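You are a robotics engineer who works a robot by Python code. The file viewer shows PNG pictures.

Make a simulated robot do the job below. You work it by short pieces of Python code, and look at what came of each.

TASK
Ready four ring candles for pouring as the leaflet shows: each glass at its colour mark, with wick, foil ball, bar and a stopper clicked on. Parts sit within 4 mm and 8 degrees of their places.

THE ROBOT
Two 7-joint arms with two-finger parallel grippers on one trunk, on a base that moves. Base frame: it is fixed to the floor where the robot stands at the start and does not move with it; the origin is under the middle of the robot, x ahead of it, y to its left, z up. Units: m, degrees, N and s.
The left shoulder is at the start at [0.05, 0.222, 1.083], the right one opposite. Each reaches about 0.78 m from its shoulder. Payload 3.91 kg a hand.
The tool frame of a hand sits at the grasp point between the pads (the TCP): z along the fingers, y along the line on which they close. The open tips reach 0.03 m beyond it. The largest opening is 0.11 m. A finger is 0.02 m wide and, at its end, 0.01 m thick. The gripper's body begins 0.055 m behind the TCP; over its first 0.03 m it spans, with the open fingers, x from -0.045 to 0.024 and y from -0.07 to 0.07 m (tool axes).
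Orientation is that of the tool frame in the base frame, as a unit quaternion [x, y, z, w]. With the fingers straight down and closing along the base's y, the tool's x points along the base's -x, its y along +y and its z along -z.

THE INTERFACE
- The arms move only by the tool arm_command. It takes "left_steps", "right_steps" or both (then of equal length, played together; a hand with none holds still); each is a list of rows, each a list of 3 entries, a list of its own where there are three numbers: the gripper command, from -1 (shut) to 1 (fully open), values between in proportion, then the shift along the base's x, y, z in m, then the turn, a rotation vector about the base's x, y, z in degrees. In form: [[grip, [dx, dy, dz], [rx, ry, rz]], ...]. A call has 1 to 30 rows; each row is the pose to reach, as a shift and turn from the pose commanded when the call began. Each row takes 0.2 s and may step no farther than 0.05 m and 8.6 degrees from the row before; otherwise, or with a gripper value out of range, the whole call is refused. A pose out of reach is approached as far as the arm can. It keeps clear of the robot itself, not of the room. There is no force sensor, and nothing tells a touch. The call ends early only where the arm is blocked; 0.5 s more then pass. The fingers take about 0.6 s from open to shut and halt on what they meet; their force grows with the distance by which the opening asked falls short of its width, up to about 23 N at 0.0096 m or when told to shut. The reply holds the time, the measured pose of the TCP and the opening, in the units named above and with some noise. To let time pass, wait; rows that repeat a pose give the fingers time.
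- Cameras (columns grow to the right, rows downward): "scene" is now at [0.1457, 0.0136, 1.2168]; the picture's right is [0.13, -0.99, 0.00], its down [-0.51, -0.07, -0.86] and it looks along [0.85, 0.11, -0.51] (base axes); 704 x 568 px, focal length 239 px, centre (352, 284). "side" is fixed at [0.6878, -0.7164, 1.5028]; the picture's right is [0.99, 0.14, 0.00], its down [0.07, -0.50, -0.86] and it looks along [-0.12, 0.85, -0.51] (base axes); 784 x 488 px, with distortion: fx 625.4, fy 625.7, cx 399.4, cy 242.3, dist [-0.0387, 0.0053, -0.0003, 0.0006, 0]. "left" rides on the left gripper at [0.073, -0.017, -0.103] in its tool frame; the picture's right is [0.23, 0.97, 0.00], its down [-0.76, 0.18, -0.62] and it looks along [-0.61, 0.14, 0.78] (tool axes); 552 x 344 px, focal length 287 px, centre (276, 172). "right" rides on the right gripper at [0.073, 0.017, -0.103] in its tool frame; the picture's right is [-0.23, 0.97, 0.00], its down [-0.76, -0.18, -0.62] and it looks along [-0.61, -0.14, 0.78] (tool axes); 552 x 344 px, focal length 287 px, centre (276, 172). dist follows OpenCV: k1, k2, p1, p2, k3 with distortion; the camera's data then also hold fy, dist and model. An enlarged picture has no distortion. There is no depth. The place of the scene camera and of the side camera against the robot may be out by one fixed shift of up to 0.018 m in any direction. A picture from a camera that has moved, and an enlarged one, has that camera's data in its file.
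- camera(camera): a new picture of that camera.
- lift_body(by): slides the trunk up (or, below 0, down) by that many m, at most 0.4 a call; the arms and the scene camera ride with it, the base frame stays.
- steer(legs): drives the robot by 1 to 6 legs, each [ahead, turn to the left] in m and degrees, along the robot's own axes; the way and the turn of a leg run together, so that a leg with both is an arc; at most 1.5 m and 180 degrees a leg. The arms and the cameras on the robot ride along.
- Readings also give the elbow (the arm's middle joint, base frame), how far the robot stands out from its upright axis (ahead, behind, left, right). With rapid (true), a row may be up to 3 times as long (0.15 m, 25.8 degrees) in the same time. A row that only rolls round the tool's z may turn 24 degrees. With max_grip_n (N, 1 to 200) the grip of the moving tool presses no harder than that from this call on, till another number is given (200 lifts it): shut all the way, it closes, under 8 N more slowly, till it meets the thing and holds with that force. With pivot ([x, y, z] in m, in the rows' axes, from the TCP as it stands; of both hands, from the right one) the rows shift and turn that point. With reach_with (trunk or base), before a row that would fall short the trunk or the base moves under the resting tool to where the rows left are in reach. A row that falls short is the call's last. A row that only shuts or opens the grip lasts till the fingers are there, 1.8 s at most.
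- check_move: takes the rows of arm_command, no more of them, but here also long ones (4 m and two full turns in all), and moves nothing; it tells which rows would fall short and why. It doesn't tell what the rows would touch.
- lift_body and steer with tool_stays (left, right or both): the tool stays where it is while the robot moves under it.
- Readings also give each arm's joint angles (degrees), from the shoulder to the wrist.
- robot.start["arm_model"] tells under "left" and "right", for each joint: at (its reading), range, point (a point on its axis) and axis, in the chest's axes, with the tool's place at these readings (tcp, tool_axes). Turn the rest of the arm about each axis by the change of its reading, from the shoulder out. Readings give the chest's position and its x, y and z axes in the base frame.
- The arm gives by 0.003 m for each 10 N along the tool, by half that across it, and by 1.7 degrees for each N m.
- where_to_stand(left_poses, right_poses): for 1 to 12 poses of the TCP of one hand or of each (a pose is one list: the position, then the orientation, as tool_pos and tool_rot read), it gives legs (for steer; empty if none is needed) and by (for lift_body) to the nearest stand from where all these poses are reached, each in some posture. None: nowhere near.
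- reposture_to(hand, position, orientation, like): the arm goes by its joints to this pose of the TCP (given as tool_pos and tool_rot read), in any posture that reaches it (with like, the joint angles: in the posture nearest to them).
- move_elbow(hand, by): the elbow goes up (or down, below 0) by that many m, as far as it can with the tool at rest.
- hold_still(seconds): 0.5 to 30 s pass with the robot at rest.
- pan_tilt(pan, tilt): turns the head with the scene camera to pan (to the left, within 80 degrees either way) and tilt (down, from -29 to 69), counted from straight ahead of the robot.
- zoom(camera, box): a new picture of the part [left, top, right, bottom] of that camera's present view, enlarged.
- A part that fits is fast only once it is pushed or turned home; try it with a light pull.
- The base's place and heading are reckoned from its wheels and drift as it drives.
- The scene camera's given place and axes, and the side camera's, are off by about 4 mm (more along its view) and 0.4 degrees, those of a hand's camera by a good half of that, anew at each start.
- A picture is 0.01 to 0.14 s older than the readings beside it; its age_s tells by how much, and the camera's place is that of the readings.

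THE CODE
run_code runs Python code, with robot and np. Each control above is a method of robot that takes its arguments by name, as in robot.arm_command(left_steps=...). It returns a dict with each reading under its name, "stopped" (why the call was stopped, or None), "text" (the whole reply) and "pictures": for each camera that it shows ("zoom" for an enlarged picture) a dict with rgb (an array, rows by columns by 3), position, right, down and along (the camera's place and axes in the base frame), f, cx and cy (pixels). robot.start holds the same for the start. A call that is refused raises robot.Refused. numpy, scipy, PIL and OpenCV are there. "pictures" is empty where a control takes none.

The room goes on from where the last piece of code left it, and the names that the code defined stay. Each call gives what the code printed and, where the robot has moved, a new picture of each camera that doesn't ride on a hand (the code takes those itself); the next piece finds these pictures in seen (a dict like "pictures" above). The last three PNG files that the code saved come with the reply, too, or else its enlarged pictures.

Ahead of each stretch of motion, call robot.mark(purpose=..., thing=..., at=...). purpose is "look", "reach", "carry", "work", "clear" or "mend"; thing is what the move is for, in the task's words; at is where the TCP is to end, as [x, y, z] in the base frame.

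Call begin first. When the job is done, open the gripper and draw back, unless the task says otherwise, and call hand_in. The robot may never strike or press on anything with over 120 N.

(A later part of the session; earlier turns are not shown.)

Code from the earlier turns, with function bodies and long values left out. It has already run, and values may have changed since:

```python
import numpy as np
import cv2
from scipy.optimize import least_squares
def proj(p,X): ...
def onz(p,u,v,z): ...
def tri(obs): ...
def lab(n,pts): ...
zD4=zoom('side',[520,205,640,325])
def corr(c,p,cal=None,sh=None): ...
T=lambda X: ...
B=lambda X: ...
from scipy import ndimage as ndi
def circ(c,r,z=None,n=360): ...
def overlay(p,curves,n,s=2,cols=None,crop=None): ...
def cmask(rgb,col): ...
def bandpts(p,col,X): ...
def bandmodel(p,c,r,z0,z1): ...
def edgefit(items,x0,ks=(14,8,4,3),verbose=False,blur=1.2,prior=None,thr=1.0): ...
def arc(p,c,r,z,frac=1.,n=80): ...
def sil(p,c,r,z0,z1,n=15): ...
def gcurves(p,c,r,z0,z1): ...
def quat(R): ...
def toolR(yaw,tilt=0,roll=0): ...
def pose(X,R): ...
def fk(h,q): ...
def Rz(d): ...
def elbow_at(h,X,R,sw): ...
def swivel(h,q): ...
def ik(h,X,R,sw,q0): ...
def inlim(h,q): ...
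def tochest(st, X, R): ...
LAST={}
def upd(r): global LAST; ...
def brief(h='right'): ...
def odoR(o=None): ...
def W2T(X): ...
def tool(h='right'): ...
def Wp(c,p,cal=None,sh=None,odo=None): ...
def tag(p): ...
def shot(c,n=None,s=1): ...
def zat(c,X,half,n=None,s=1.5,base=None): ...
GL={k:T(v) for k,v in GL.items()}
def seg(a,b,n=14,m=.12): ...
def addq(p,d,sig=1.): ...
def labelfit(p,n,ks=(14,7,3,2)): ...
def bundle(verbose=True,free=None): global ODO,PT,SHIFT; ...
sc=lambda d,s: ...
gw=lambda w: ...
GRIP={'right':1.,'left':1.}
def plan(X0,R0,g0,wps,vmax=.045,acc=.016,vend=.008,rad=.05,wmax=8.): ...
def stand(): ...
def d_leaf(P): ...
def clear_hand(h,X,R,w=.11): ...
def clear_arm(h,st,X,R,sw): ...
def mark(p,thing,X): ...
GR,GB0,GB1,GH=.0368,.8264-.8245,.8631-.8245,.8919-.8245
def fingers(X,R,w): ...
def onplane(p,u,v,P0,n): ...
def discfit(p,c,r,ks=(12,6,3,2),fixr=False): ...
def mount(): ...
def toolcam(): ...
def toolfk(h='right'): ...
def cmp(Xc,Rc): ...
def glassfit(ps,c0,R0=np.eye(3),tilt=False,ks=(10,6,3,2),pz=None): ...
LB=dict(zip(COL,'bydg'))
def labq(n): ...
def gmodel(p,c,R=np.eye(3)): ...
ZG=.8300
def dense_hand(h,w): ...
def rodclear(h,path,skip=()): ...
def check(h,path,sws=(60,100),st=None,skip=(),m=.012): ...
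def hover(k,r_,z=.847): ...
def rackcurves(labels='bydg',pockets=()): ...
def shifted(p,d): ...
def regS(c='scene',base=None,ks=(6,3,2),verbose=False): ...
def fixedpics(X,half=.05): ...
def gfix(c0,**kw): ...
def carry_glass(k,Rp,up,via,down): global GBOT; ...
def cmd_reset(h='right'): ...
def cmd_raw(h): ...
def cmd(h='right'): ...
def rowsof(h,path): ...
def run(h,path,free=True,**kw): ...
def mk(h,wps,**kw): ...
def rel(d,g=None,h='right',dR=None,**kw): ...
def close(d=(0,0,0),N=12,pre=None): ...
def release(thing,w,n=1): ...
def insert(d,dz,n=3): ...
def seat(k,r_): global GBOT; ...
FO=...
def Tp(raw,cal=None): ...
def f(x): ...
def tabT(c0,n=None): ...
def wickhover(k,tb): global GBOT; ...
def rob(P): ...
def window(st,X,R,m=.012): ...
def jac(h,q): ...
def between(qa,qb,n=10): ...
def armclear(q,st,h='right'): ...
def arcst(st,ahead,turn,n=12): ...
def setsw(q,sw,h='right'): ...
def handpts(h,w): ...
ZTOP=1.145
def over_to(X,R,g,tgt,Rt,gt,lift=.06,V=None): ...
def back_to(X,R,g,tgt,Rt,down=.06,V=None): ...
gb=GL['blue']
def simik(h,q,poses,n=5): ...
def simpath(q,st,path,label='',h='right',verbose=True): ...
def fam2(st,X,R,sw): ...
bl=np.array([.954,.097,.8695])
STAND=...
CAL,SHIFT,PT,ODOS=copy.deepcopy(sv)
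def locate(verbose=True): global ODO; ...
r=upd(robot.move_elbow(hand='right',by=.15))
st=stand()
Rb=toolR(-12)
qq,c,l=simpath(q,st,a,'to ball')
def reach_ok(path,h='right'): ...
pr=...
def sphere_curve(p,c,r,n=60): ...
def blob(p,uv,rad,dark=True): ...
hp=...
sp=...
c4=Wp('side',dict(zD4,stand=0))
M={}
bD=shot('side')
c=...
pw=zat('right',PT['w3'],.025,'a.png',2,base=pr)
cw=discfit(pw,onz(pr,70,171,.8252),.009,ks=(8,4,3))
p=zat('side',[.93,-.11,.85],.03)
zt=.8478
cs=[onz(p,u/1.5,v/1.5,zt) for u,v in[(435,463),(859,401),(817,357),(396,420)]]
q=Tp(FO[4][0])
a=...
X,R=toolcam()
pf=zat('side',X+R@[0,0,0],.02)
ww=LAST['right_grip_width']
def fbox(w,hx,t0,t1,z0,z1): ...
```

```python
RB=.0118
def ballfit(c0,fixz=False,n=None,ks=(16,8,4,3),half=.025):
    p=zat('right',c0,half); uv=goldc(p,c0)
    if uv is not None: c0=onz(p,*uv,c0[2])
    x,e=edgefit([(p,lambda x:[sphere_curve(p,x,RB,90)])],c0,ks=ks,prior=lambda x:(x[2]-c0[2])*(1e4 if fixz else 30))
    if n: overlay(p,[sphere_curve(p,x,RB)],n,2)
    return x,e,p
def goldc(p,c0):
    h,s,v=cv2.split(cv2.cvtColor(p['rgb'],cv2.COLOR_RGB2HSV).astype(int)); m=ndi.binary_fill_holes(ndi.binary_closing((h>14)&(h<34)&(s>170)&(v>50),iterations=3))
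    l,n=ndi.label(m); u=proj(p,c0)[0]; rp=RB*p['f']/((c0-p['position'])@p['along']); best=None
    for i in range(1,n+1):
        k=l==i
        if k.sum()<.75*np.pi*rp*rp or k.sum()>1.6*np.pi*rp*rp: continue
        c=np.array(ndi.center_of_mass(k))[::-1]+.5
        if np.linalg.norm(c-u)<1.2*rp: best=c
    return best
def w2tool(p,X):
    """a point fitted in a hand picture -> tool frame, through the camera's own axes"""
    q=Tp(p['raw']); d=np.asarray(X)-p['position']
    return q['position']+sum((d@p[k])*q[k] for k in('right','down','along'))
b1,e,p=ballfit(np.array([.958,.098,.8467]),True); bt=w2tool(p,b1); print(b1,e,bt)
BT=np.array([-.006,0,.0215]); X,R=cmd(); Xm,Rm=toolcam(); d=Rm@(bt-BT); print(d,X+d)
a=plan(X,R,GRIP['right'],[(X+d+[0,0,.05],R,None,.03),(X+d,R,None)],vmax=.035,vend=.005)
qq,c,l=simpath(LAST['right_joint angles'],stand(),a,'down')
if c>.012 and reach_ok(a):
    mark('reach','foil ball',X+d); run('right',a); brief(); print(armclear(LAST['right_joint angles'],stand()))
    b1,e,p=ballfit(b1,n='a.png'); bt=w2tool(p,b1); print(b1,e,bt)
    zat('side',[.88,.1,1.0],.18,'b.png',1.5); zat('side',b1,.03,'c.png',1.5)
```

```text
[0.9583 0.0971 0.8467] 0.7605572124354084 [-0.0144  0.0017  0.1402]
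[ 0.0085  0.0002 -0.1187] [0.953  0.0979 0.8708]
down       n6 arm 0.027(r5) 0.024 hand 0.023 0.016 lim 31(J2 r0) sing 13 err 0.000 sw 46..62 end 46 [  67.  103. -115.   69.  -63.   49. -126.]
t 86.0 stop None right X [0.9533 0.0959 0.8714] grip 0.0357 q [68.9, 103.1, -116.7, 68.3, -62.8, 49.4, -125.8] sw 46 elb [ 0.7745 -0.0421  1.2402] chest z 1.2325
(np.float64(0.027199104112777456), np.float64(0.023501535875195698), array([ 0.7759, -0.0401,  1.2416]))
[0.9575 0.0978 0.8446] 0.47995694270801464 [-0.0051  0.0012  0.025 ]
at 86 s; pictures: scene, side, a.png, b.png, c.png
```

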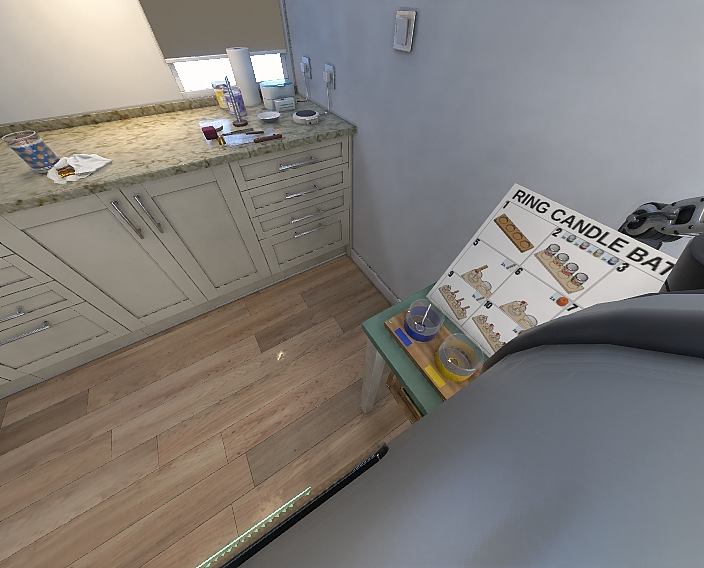

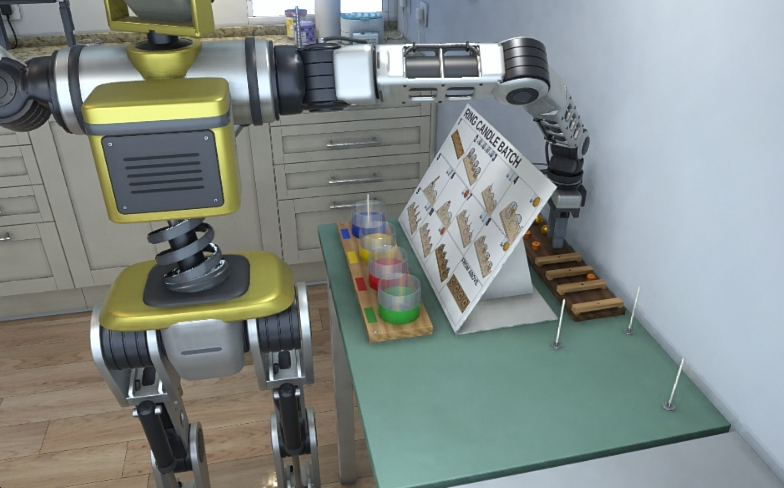

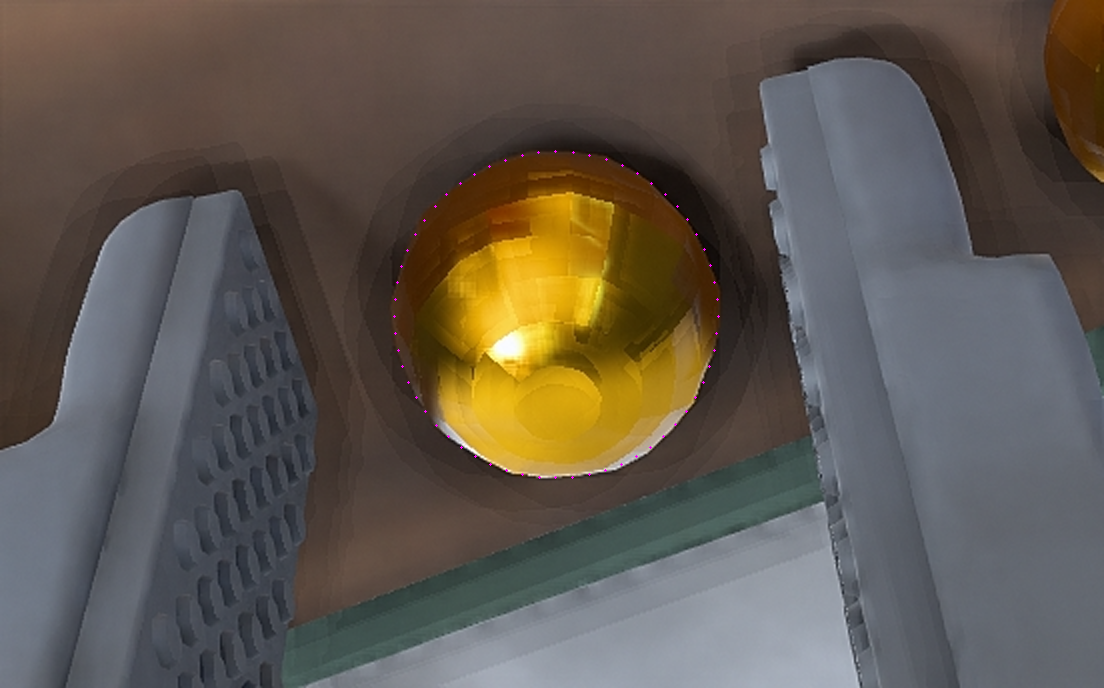

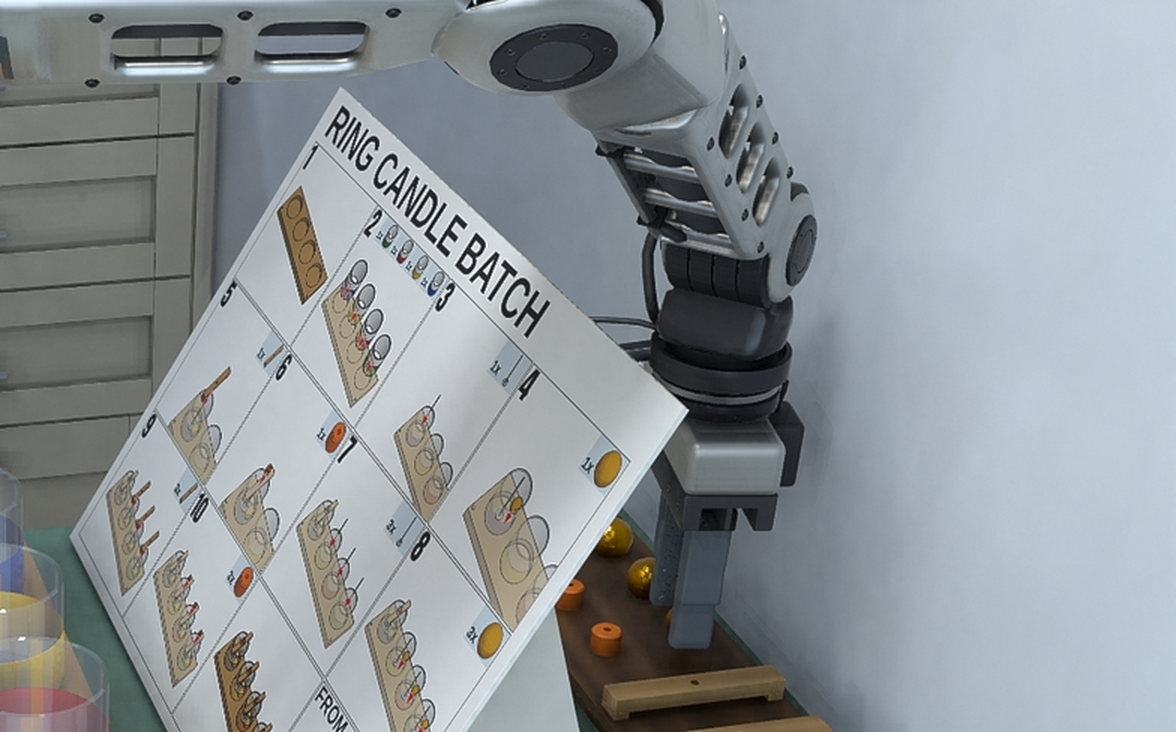

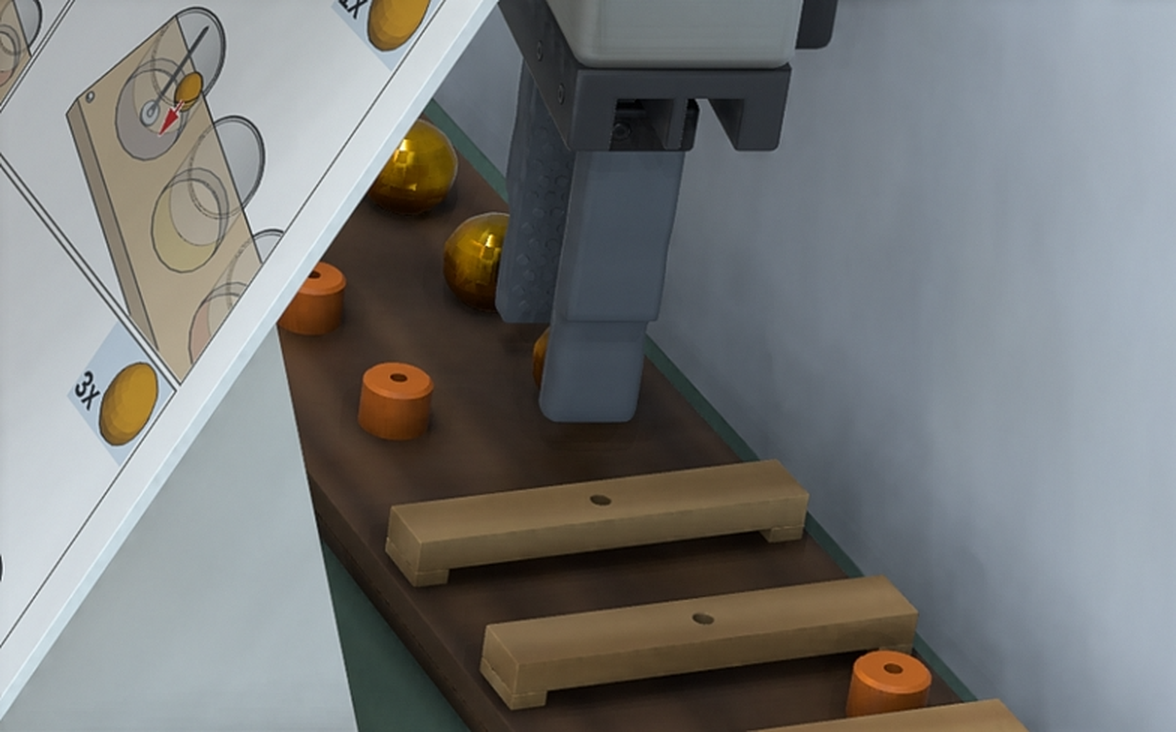

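```python
ps=zat('side',b1,.03); Xm,Rm=toolcam(); ww=LAST['right_grip_width']
q=Tp(p['raw']); ub=proj(p,b1)[0]; pb,ubs,_=M['ball1'][1]
def f(x):
    Xh,Bw=x[:3],x[3:]
    tip=Xh+Rm@[0,-(ww/2+.008),.0257]
    return np.r_[proj(ps,tip)[0]-np.array([591,421])/1.5,proj(ps,Xh+Rm@[.0095,ww/2+.0007,.0257])[0]-np.array([505,323])/1.5,proj(pb,Bw)[0]-ubs,(proj(q,(Bw-Xh)@Rm)[0]-ub)*.5,(Bw[2]-.8467)/.001]
s=least_squares(f,np.r_[Xm,b1],x_scale=.001); bt2=(s.x[3:]-s.x[:3])@Rm; print(s.x,s.fun,bt2,Xm)
```

```text
[0.9506 0.0957 0.8729 0.9562 0.0957 0.8467] [-0.6791 -0.1079 -0.1085  0.5363  0.799  -0.4139 -0.1655 -0.7642  0.0218] [-0.0055  0.0011  0.0262] [0.9529 0.0982 0.8706]
at 86 s; pictures: 481_zoom.png
```

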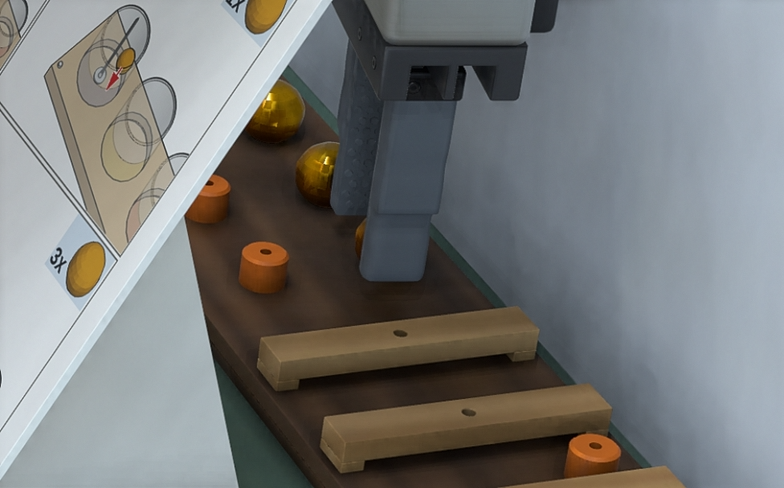

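```python
bt=(bt+bt2)/2; d=Rm@(bt-BT); print(d)
close(d,N=8,pre=gw(.032)); brief()
def ballT(bt0,n=None):
    Xm,Rm=toolcam(); b,e,p=ballfit(Xm+Rm@bt0,n=n); return w2tool(p,b),e
bt,e=ballT(BT,'a.png'); print(bt,e)
```

```text
[-0.0005  0.0013 -0.0041]
t 87.4 stop None right X [0.9532 0.0977 0.8672] grip 0.023 q [68.7, 102.1, -117.4, 67.8, -62.0, 49.0, -125.8] sw 45 elb [ 0.7774 -0.0374  1.2419] chest z 1.2325
[-0.0066  0.0003  0.0197] 0.7265942054031654
at 87 s; pictures: scene, side, a.png
```

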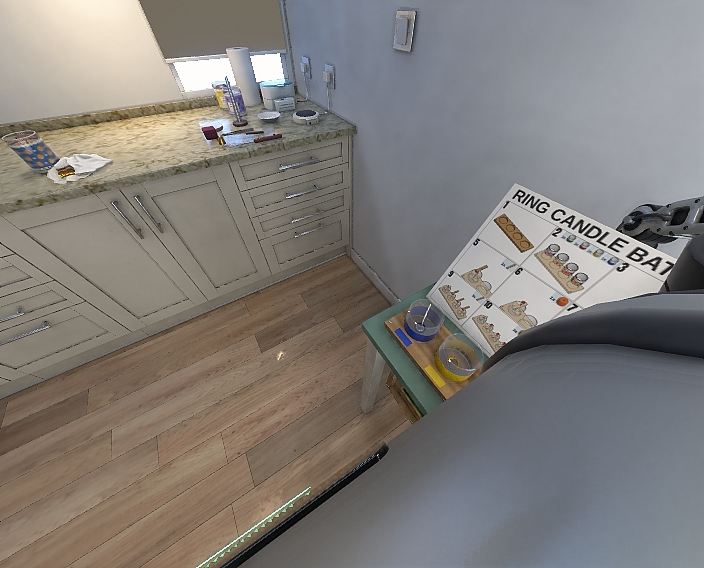

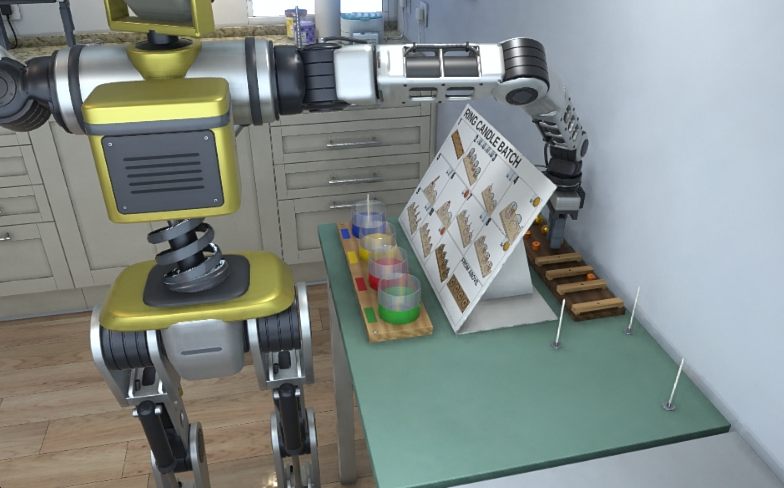

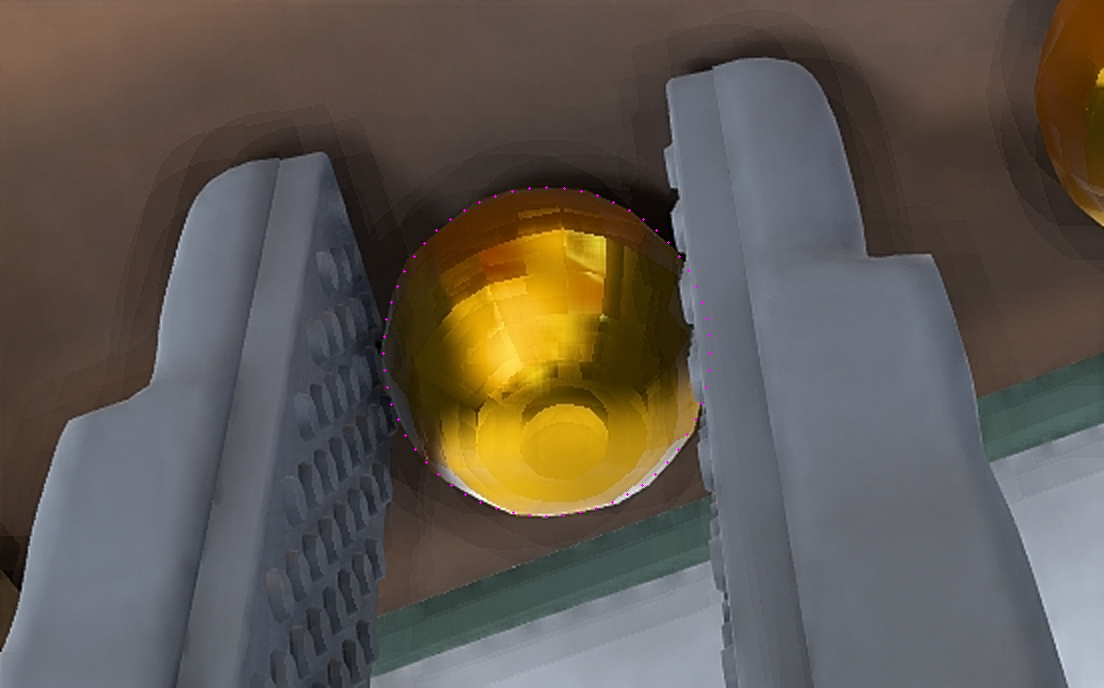

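```python
ZF=ZG+.0046; ZRIM=ZG+GH; ZW=ZF+.0940
def fingerpts(w):
    P=[]
    for y in(-1,1):
        for x in(-1,1):
            P+=[[x*.0097,y*(w/2+.0103),z] for z in np.linspace(-.002,.0255,12)]+[[x*.011,y*(w/2+.0148),z] for z in np.linspace(-.055,-.002,20)]
    return np.array(P)
def glassclear(X,R,c,w):
    P=fingerpts(w)@R.T+X; r=np.linalg.norm(P[:,:2]-c[:2],axis=1); dz=np.maximum(0,P[:,2]-(c[2]+GH))
    wall=np.where(dz>0,np.hypot(dz,np.maximum(0,.0337-r)),.0337-r).min(); tip=(np.r_[c[:2],c[2]+ZW-ZG]-X)@R
    return wall,tip[2]+.055,tip[0]
for tilt in(12,15,18):
    Rp=toolR(-90,tilt)
    for r_,h in((.0165,.024),(.0165,.02),(.0175,.024)):
        Xp=gb+[0,-r_,0]; Xp[2]=ZF+h; Xp=Xp-Rp@bt; print(tilt,r_,h,np.round(glassclear(Xp,Rp,gb,.023),4),np.round(glassclear(Xp,Rp,gb,.027),4))
Rp=toolR(-90,15); Xp=np.r_[gb[:2]+[0,-.021],.912]-Rp@bt
X,R=cmd(); a=back_to(X,R,-1.,Xp,Rp,.07)
qq,c,l=simpath(LAST['right_joint angles'],stand(),a,'to glass')
if c>.012 and reach_ok(a):
    mark('carry','foil ball',Xp-[0,-.004,.053]); run('right',a); brief(); print(armclear(LAST['right_joint angles'],stand()))
    pr=shot('right','a.png',2); zat('side',gb+[0,0,.07],.07,'b.png',1.5); zat('scene',gb+[0,0,.05],.07,'c.png',1.5)
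```

```text
12 0.0165 0.024 [ 0.0025  0.0027 -0.005 ] [ 0.0008  0.0027 -0.005 ]
12 0.0165 0.02 [ 0.0025 -0.0012 -0.0059] [ 0.0008 -0.0012 -0.0059]
12 0.0175 0.024 [ 0.002   0.0025 -0.0041] [ 0.0003  0.0025 -0.0041]
15 0.0165 0.024 [ 0.0031  0.0027 -0.0088] [ 0.0014  0.0027 -0.0088]
15 0.0165 0.02 [ 0.0031 -0.0012 -0.0098] [ 0.0014 -0.0012 -0.0098]
15 0.0175 0.024 [ 0.0025  0.0024 -0.0078] [ 0.0009  0.0024 -0.0078]
18 0.0165 0.024 [ 0.0031  0.0029 -0.0126] [ 0.0016  0.0029 -0.0126]
18 0.0165 0.02 [ 0.0029 -0.0009 -0.0138] [ 0.0012 -0.0009 -0.0138]
18 0.0175 0.024 [ 0.0024  0.0026 -0.0116] [ 0.0009  0.0026 -0.0116]
to glass   n20 arm 0.002(r19) 0.024 hand 0.027 0.016 lim 8(J4 r14) sing 1 err 0.000 sw 49..96 end 96 [  13.   74.  -32.  127. -104.   96.   43.]
at 87 s; pictures: none, as the robot has not moved
```

```python
def evalpath(q,st,a,dsw=(0,)):
    ps=[tochest(st,X,R) for X,R,g in a]; out=[]
    for d in dsw:
        qs=simik('right',q if d==0 else setsw(q,swivel('right',q)+d),ps,n=3)
        err=max(np.linalg.norm(fk('right',q_)[0]-p_[0]) for q_,p_ in zip(qs,ps))
        out.append([min(min(armclear(q_,st)[:2]) for q_ in qs),min(abs(q_[1]-90) for q_ in qs),min(inlim('right',q_) for q_ in qs),err,swivel('right',qs[-1]),qs[-1][0],qs[-1][1]])
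    return np.array(out)
st=stand(); q=LAST['right_joint angles']
for V in([.66,.10,1.145],[.66,.14,1.145],[.70,.08,1.145],[.64,.14,1.12],[.68,.12,1.18],[.66,.17,1.145]):
    a=back_to(X,R,-1.,Xp,Rp,.07,V=np.array(V)); print(V,np.round(evalpath(q,st,a,(-4,0,4)),3).tolist(),round(min(min(clear_hand('right',x,r,.023)) for x,r,g in a),3))
```

```text
[0.66, 0.1, 1.145] [[0.024, 14.132, 0.983, 0.0, 42.531, -47.258, 126.731], [-0.002, 1.482, 0.983, 0.0, 97.901, 9.979, 72.247], [0.022, 0.716, 0.984, 0.0, 88.953, 30.172, 78.349]] 0.016
[0.66, 0.14, 1.145] [[0.024, 14.279, 5.225, 0.0, 43.985, -47.507, 125.459], [0.0, 2.189, 5.225, 0.0, 96.739, 11.673, 73.138], [0.024, 1.14, 5.226, 0.0, 88.567, 31.528, 78.554]] 0.016
[0.7, 0.08, 1.145] [[0.024, 14.275, 0.649, 0.0, 49.023, -48.735, 121.07], [0.007, 5.748, 2.085, 0.0, 93.881, 16.808, 75.235], [0.024, 3.787, 2.086, 0.0, 87.772, 34.486, 78.952]] 0.016
[0.64, 0.14, 1.12] [[0.024, 14.274, 3.333, 0.0, 48.128, -48.47, 121.847], [0.007, 2.014, 3.333, 0.0, 94.043, 16.474, 75.12], [0.024, 1.263, 3.334, 0.0, 87.773, 34.482, 78.952]] 0.016
[0.68, 0.12, 1.18] [[0.024, 14.17, 3.261, 0.0, 36.014, -46.578, 132.458], [0.024, 2.338, 4.996, 0.009, 53.011, -50.228, 117.633], [0.017, 0.056, 4.997, 0.0, 90.498, 25.231, 77.464]] 0.016
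[0.66, 0.17, 1.145] [[0.024, 14.28, 8.36, 0.0, 44.886, -47.683, 124.671], [0.002, 0.496, 8.36, 0.0, 95.853, 13.107, 73.804], [0.024, 0.278, 8.363, 0.0, 88.274, 32.593, 78.704]] 0.016
at 87 s; pictures: none, as the robot has not moved
```

```python
mark('carry','foil ball',Xp-[0,-.004,.053])
r=upd(robot.move_elbow(hand='right',by=.015)); brief()
q=LAST['right_joint angles']; st=stand(); X,R=cmd(); a=back_to(X,R,-1.,Xp,Rp,.07,V=np.array([.66,.17,1.15]))
ev=evalpath(q,st,a,(-3,0,3)); print(np.round(ev,3)); qq,c,l=simpath(q,st,a,'to glass')
if c>.012 and ev[:,0].min()>.015 and reach_ok(a):
    run('right',a); brief(); print(armclear(LAST['right_joint angles'],stand()))
    pr=shot('right','a.png',2); zat('side',gb+[0,0,.07],.07,'b.png',1.5); zat('scene',gb+[0,0,.05],.07,'c.png',1.5)
```

```text
t 88.3 stop None right X [0.9534 0.0976 0.8672] grip 0.023 q [57.8, 101.1, -110.5, 67.7, -57.1, 46.7, -127.6] sw 41 elb [ 0.7772 -0.033   1.2494] chest z 1.2339
[[  0.024  13.175   0.413   0.     20.059 -47.443 146.587]
 [  0.024  13.67    8.907   0.     43.594 -48.177 125.948]
 [ -0.007   5.653   6.468   0.    102.759   5.816  68.209]]
to glass   n20 arm 0.037(r0) 0.024 hand 0.027 0.016 lim 9(J4 r14) sing 14 err 0.000 sw 42..71 end 42 [-48. 127.   7. 126. -80.  48.  44.]
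at 88 s; pictures: scene, side
```

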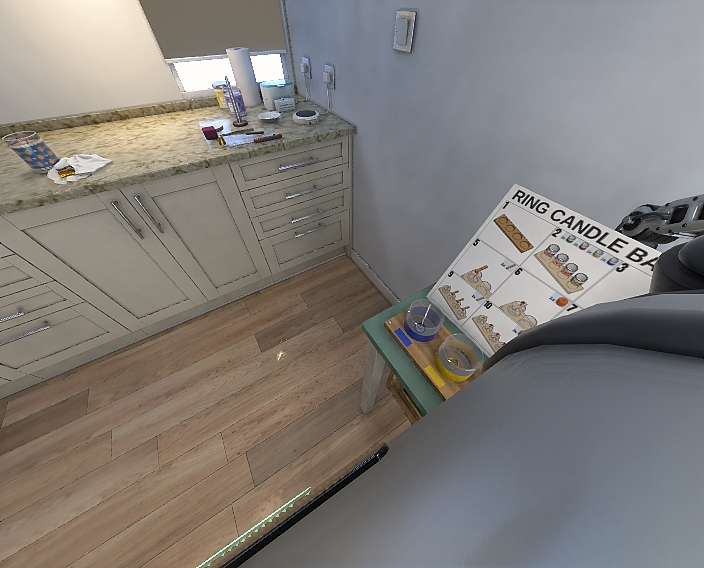

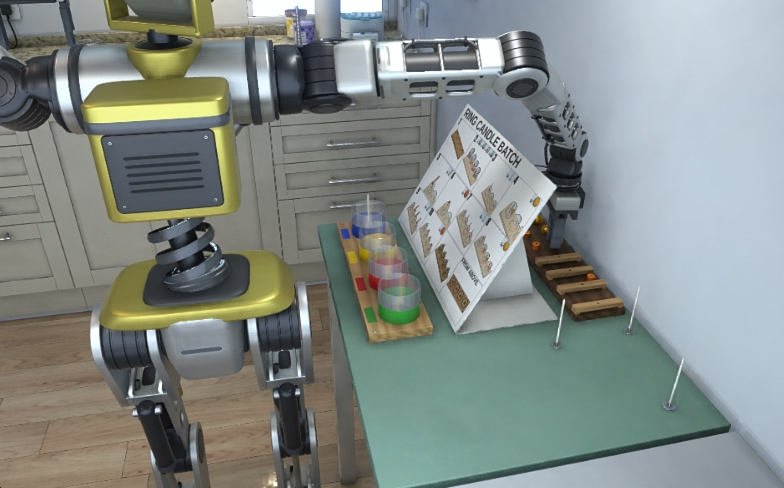

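```python
def run2(a,k,tol=.015):
    """run up to row k, then the rest if the elbow is still safe"""
    if not run('right',a[:k]): return False
    brief(); q=LAST['right_joint angles']; st=stand(); b=a[k:]
    ev=evalpath(q,st,b,(-2,0,2)); print(np.round(ev,3).tolist())
    if ev[:,0].min()>tol and ev[:,3].max()<.004 and reach_ok(b):
        ok=run('right',b); brief(); print(armclear(LAST['right_joint angles'],stand())); return ok
    print('held'); return False
k=[i for i,(x,_,_) in enumerate(a) if x[0]<.67][0]+1; print(k,a[k-1][0])
if reach_ok(a) and run2(a,k):
    pr=shot('right','a.png',2); zat('side',gb+[0,0,.07],.07,'b.png',1.5); zat('scene',gb+[0,0,.05],.07,'c.png',1.5)
```

```text
14 [0.6437 0.1832 1.1063]
t 91.7 stop None right X [0.6445 0.1838 1.108 ] grip 0.023 q [21.3, 125.5, -24.5, 134.3, -62.2, 79.6, 0.5] sw 60 elb [ 0.7283 -0.0329  1.3902] chest z 1.2298
[[0.15, 30.188, 8.922, 0.0, 46.065, -47.365, 123.879], [0.146, 27.259, 8.922, 0.0, 48.491, -47.993, 121.771], [0.142, 24.085, 8.921, 0.0, 50.746, -48.723, 119.821]]
t 93.4 stop None right X [0.5852 0.2199 0.931 ] grip 0.023 q [-47.5, 122.0, 9.7, 126.9, -82.1, 53.6, 45.1] sw 48 elb [0.7372 0.1404 1.3262] chest z 1.2298
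(np.float64(0.14674569269745225), np.float64(0.21511716008836074), array([0.7369, 0.1418, 1.3232]))
at 93 s; pictures: scene, side, a.png, b.png, c.png
```

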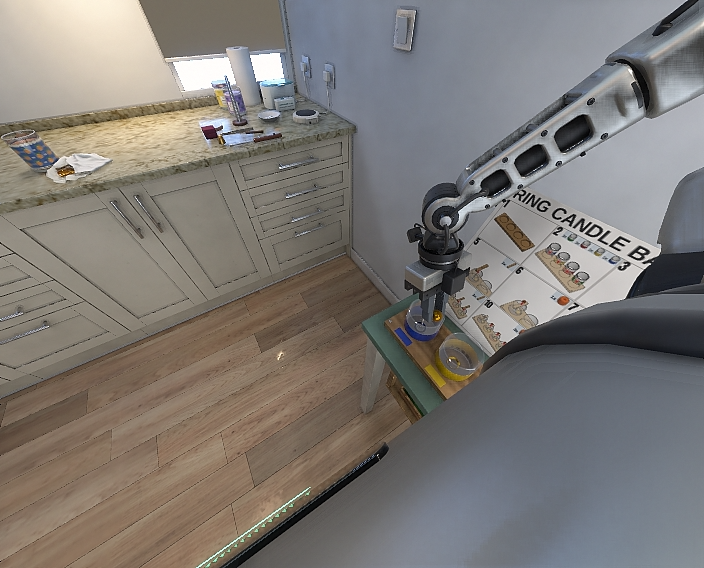

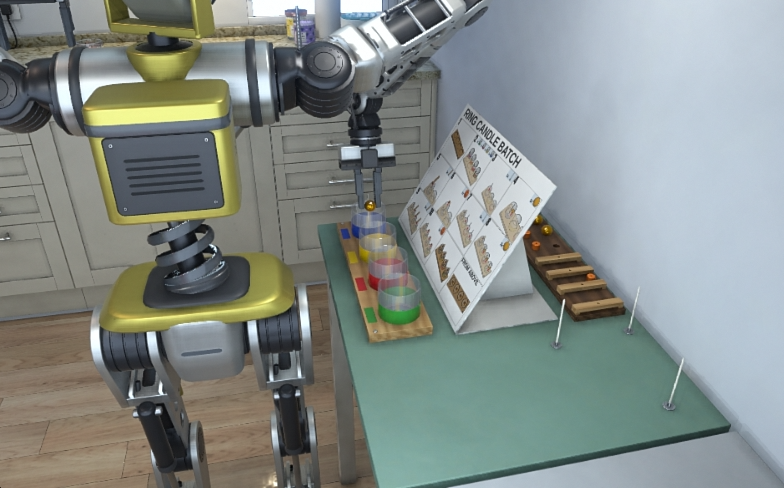

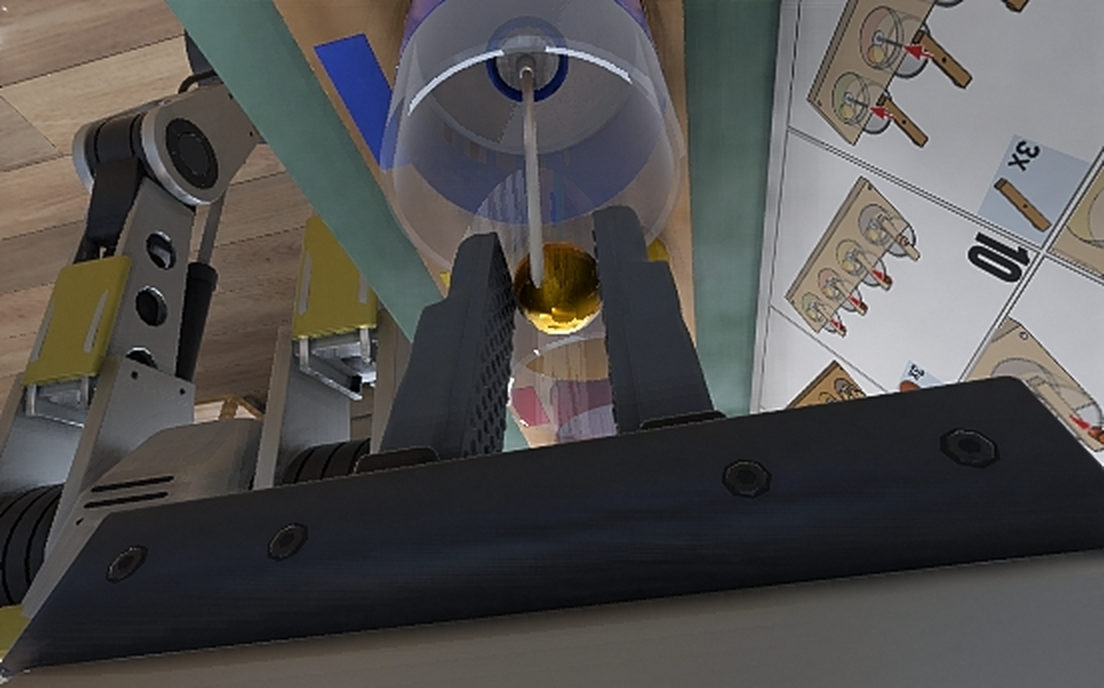

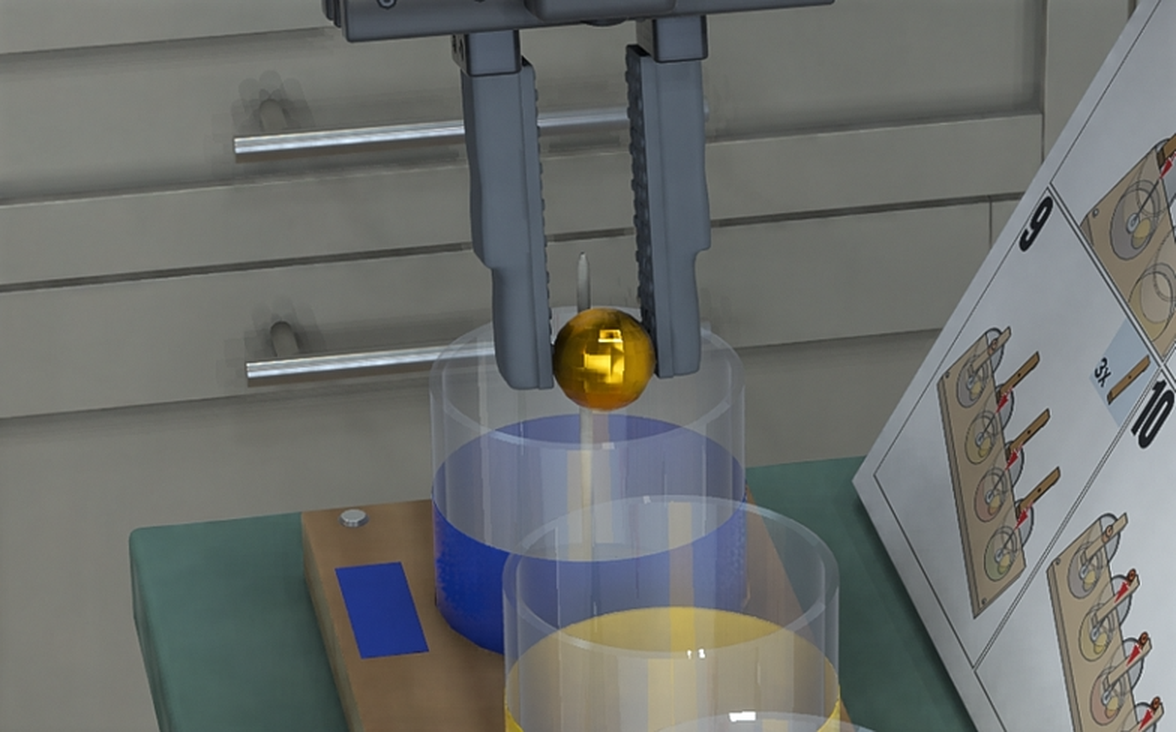

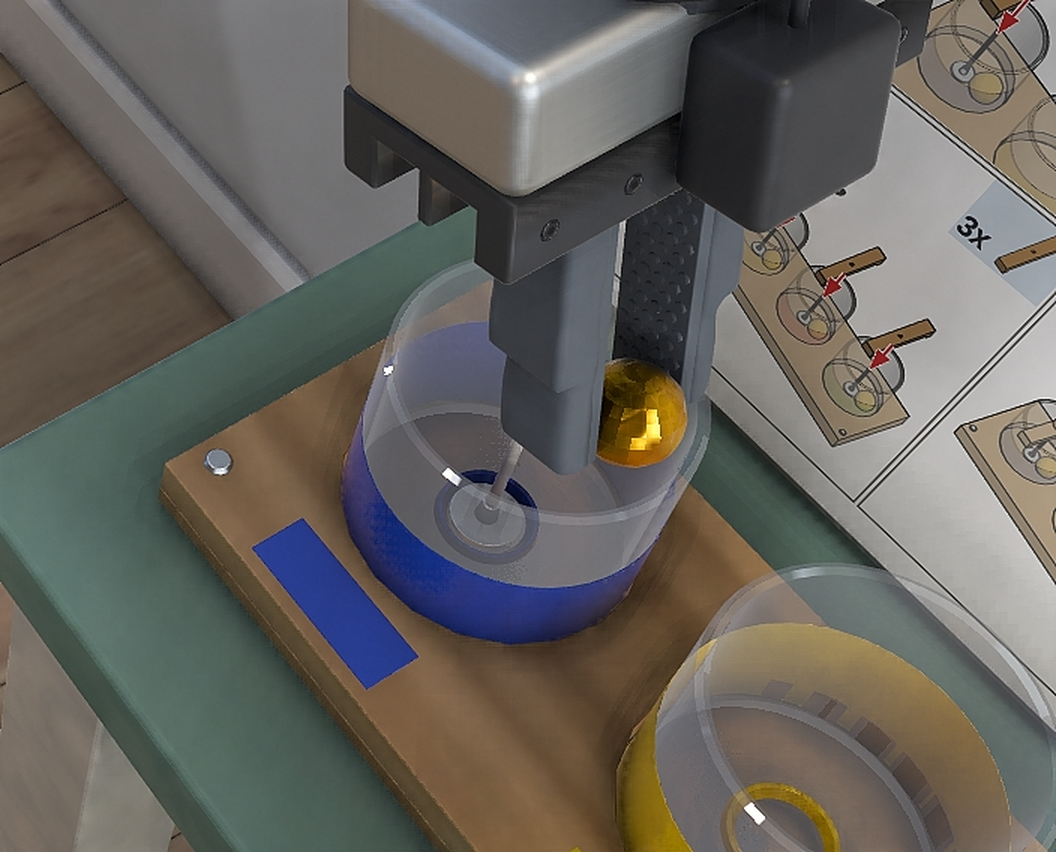

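```python
GBOT=False
def regglass(c,k,half=.06,ks=(12,6,3,2)):
    """picture of camera c, shifted so that glass k lies at its known place"""
    p=zat(c,GL[k]+[0,0,.045],half); x,e=edgefit([(p,lambda x:gmodel(p,GL[k]+[x[0],x[1],x[2]])+rc_(k,x))],[0,0,0],ks=ks,prior=lambda x:x[2]*(300 if c=='right' else 3000))
    q=dict(p); q['position']=p['position']-x; return q,x,e
def rc_(k,x): return [C+x for C in rackcurves(LB[k])]
def sphfit(ps,c0,ks=(14,7,4,3)):
    return edgefit([(p,lambda x,p=p:[sphere_curve(p,x,RB,90)]) for p in ps],c0,ks=ks)
def ballrel(k,save=True):
    Xm,Rm=toolcam(); c0=Xm+Rm@bt; R_={c:regglass(c,k) for c in('right','scene','side')}
    for c in R_: print(c,R_[c][1]*1000,round(R_[c][2],2))
    ph=R_['right'][0]; q=Tp(ph['raw']); bh=ph['position']+sum(((bt-q['position'])@q[a])*ph[a] for a in('right','down','along'))
    bf,e=sphfit([R_['scene'][0],R_['side'][0]],bh)
    print('hand',(bh-GL[k])*1000,'fixed',(bf-GL[k])*1000,e)
    if save:
        for c,n,s in(('right','a.png',2),('scene','b.png',1.5),('side','c.png',1.5)):
            p=R_[c][0]; overlay(p,gmodel(p,GL[k])+[sphere_curve(p,bh if c=='right' else bf,RB,40)],n,s)
    return bh,bf
print(ballT(bt)); bh,bf=ballrel('blue')
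```

```text
(array([-0.0067,  0.0001,  0.02  ]), np.float64(0.627014395651064))
right [-0.3559  0.6785  0.7892] 0.25
scene [0.4081 0.4138 0.2735] 0.27
side [-0.5904 -1.9555  1.0605] 0.25
hand [  0.679  -20.0681  82.5063] fixed [  0.452  -20.4945  82.0938] 0.514577163051758
at 93 s; pictures: a.png, b.png, c.png
```

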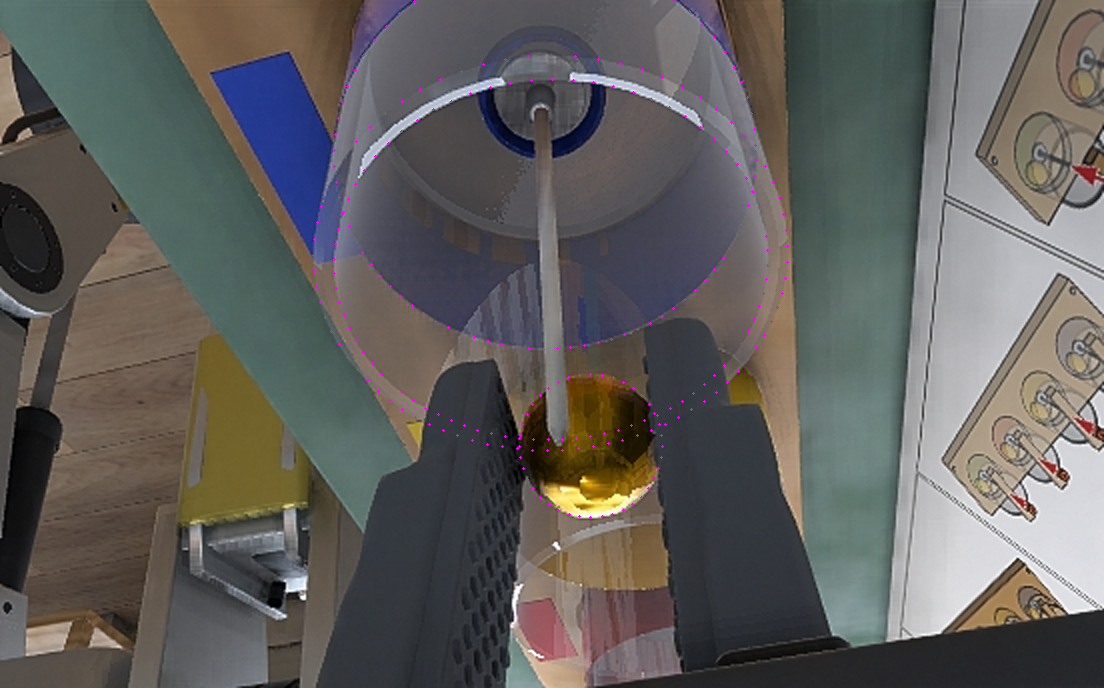

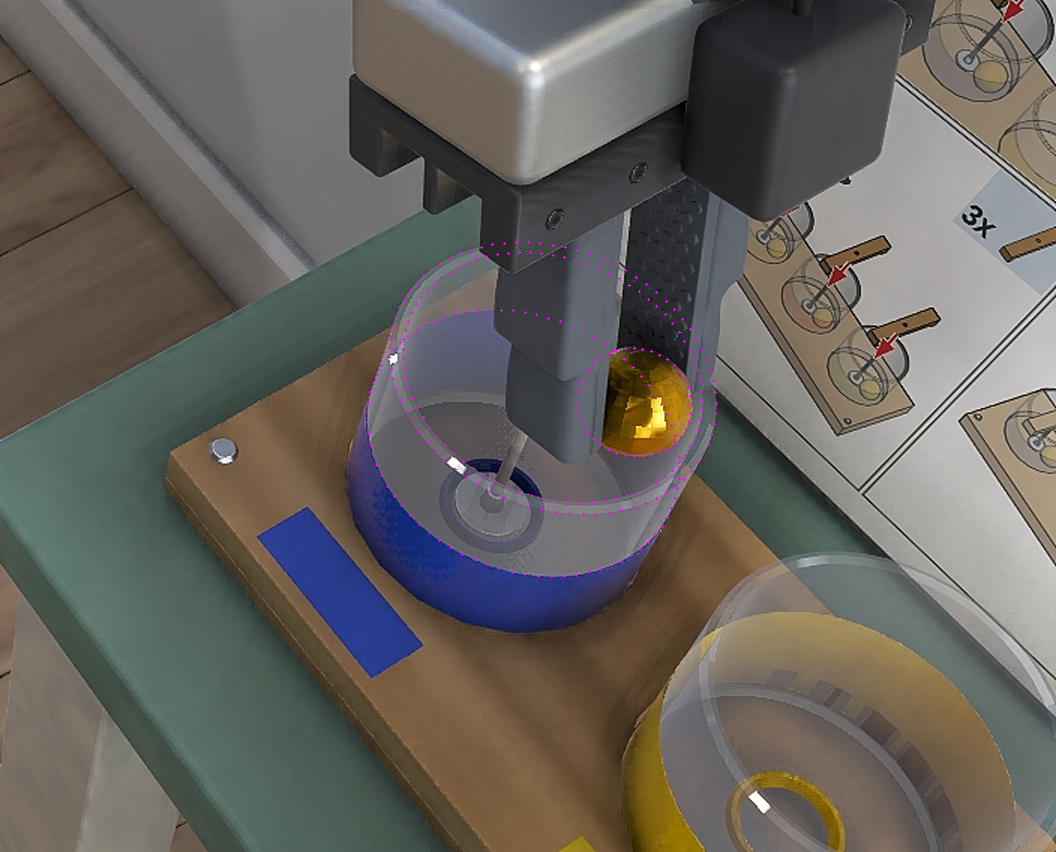

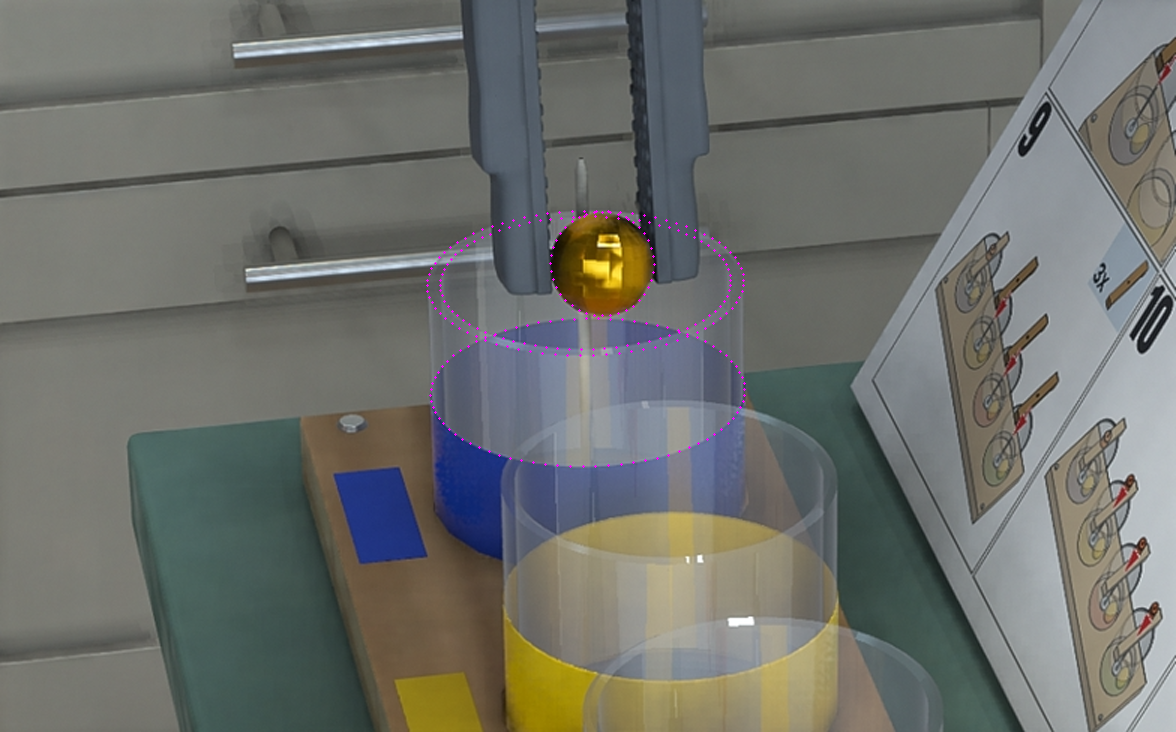

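```python
def ball_down(k,b,h=.027):
    d=GL[k]+[0,-.017,.0046+h]-b; X,R=cmd()
    a=plan(X,R,GRIP['right'],[(X+[d[0],d[1],-.004],R,None,.003),(X+d,R,None)],vmax=.014,acc=.006,vend=.004)
    if reach_ok(a): run('right',a)
    brief()
ball_down('blue',(bh+bf)/2)
bh,bf=ballrel('blue'); Xm,Rm=toolcam(); print(glassclear(bh-Rm@bt,Rm,gb,.027))
```

```text
t 95.0 stop None right X [0.5843 0.2248 0.8782] grip 0.023 q [-62.4, 126.2, 14.1, 120.8, -86.5, 45.4, 47.9] sw 43 elb [0.7253 0.1775 1.2949] chest z 1.2298
right [-0.5596 -0.1953 -0.093 ] 0.25
scene [0.4234 0.4936 0.0541] 0.25
side [-0.4039 -0.6858  0.376 ] 0.24
hand [  0.1896 -16.3382  30.2323] fixed [  0.4091 -16.8274  29.7228] 0.4603587624778873
(np.float64(0.001678900143417511), np.float64(0.004421594741155749), np.float64(-0.008543559828311618))
at 95 s; pictures: scene, side, a.png, b.png, c.png
```

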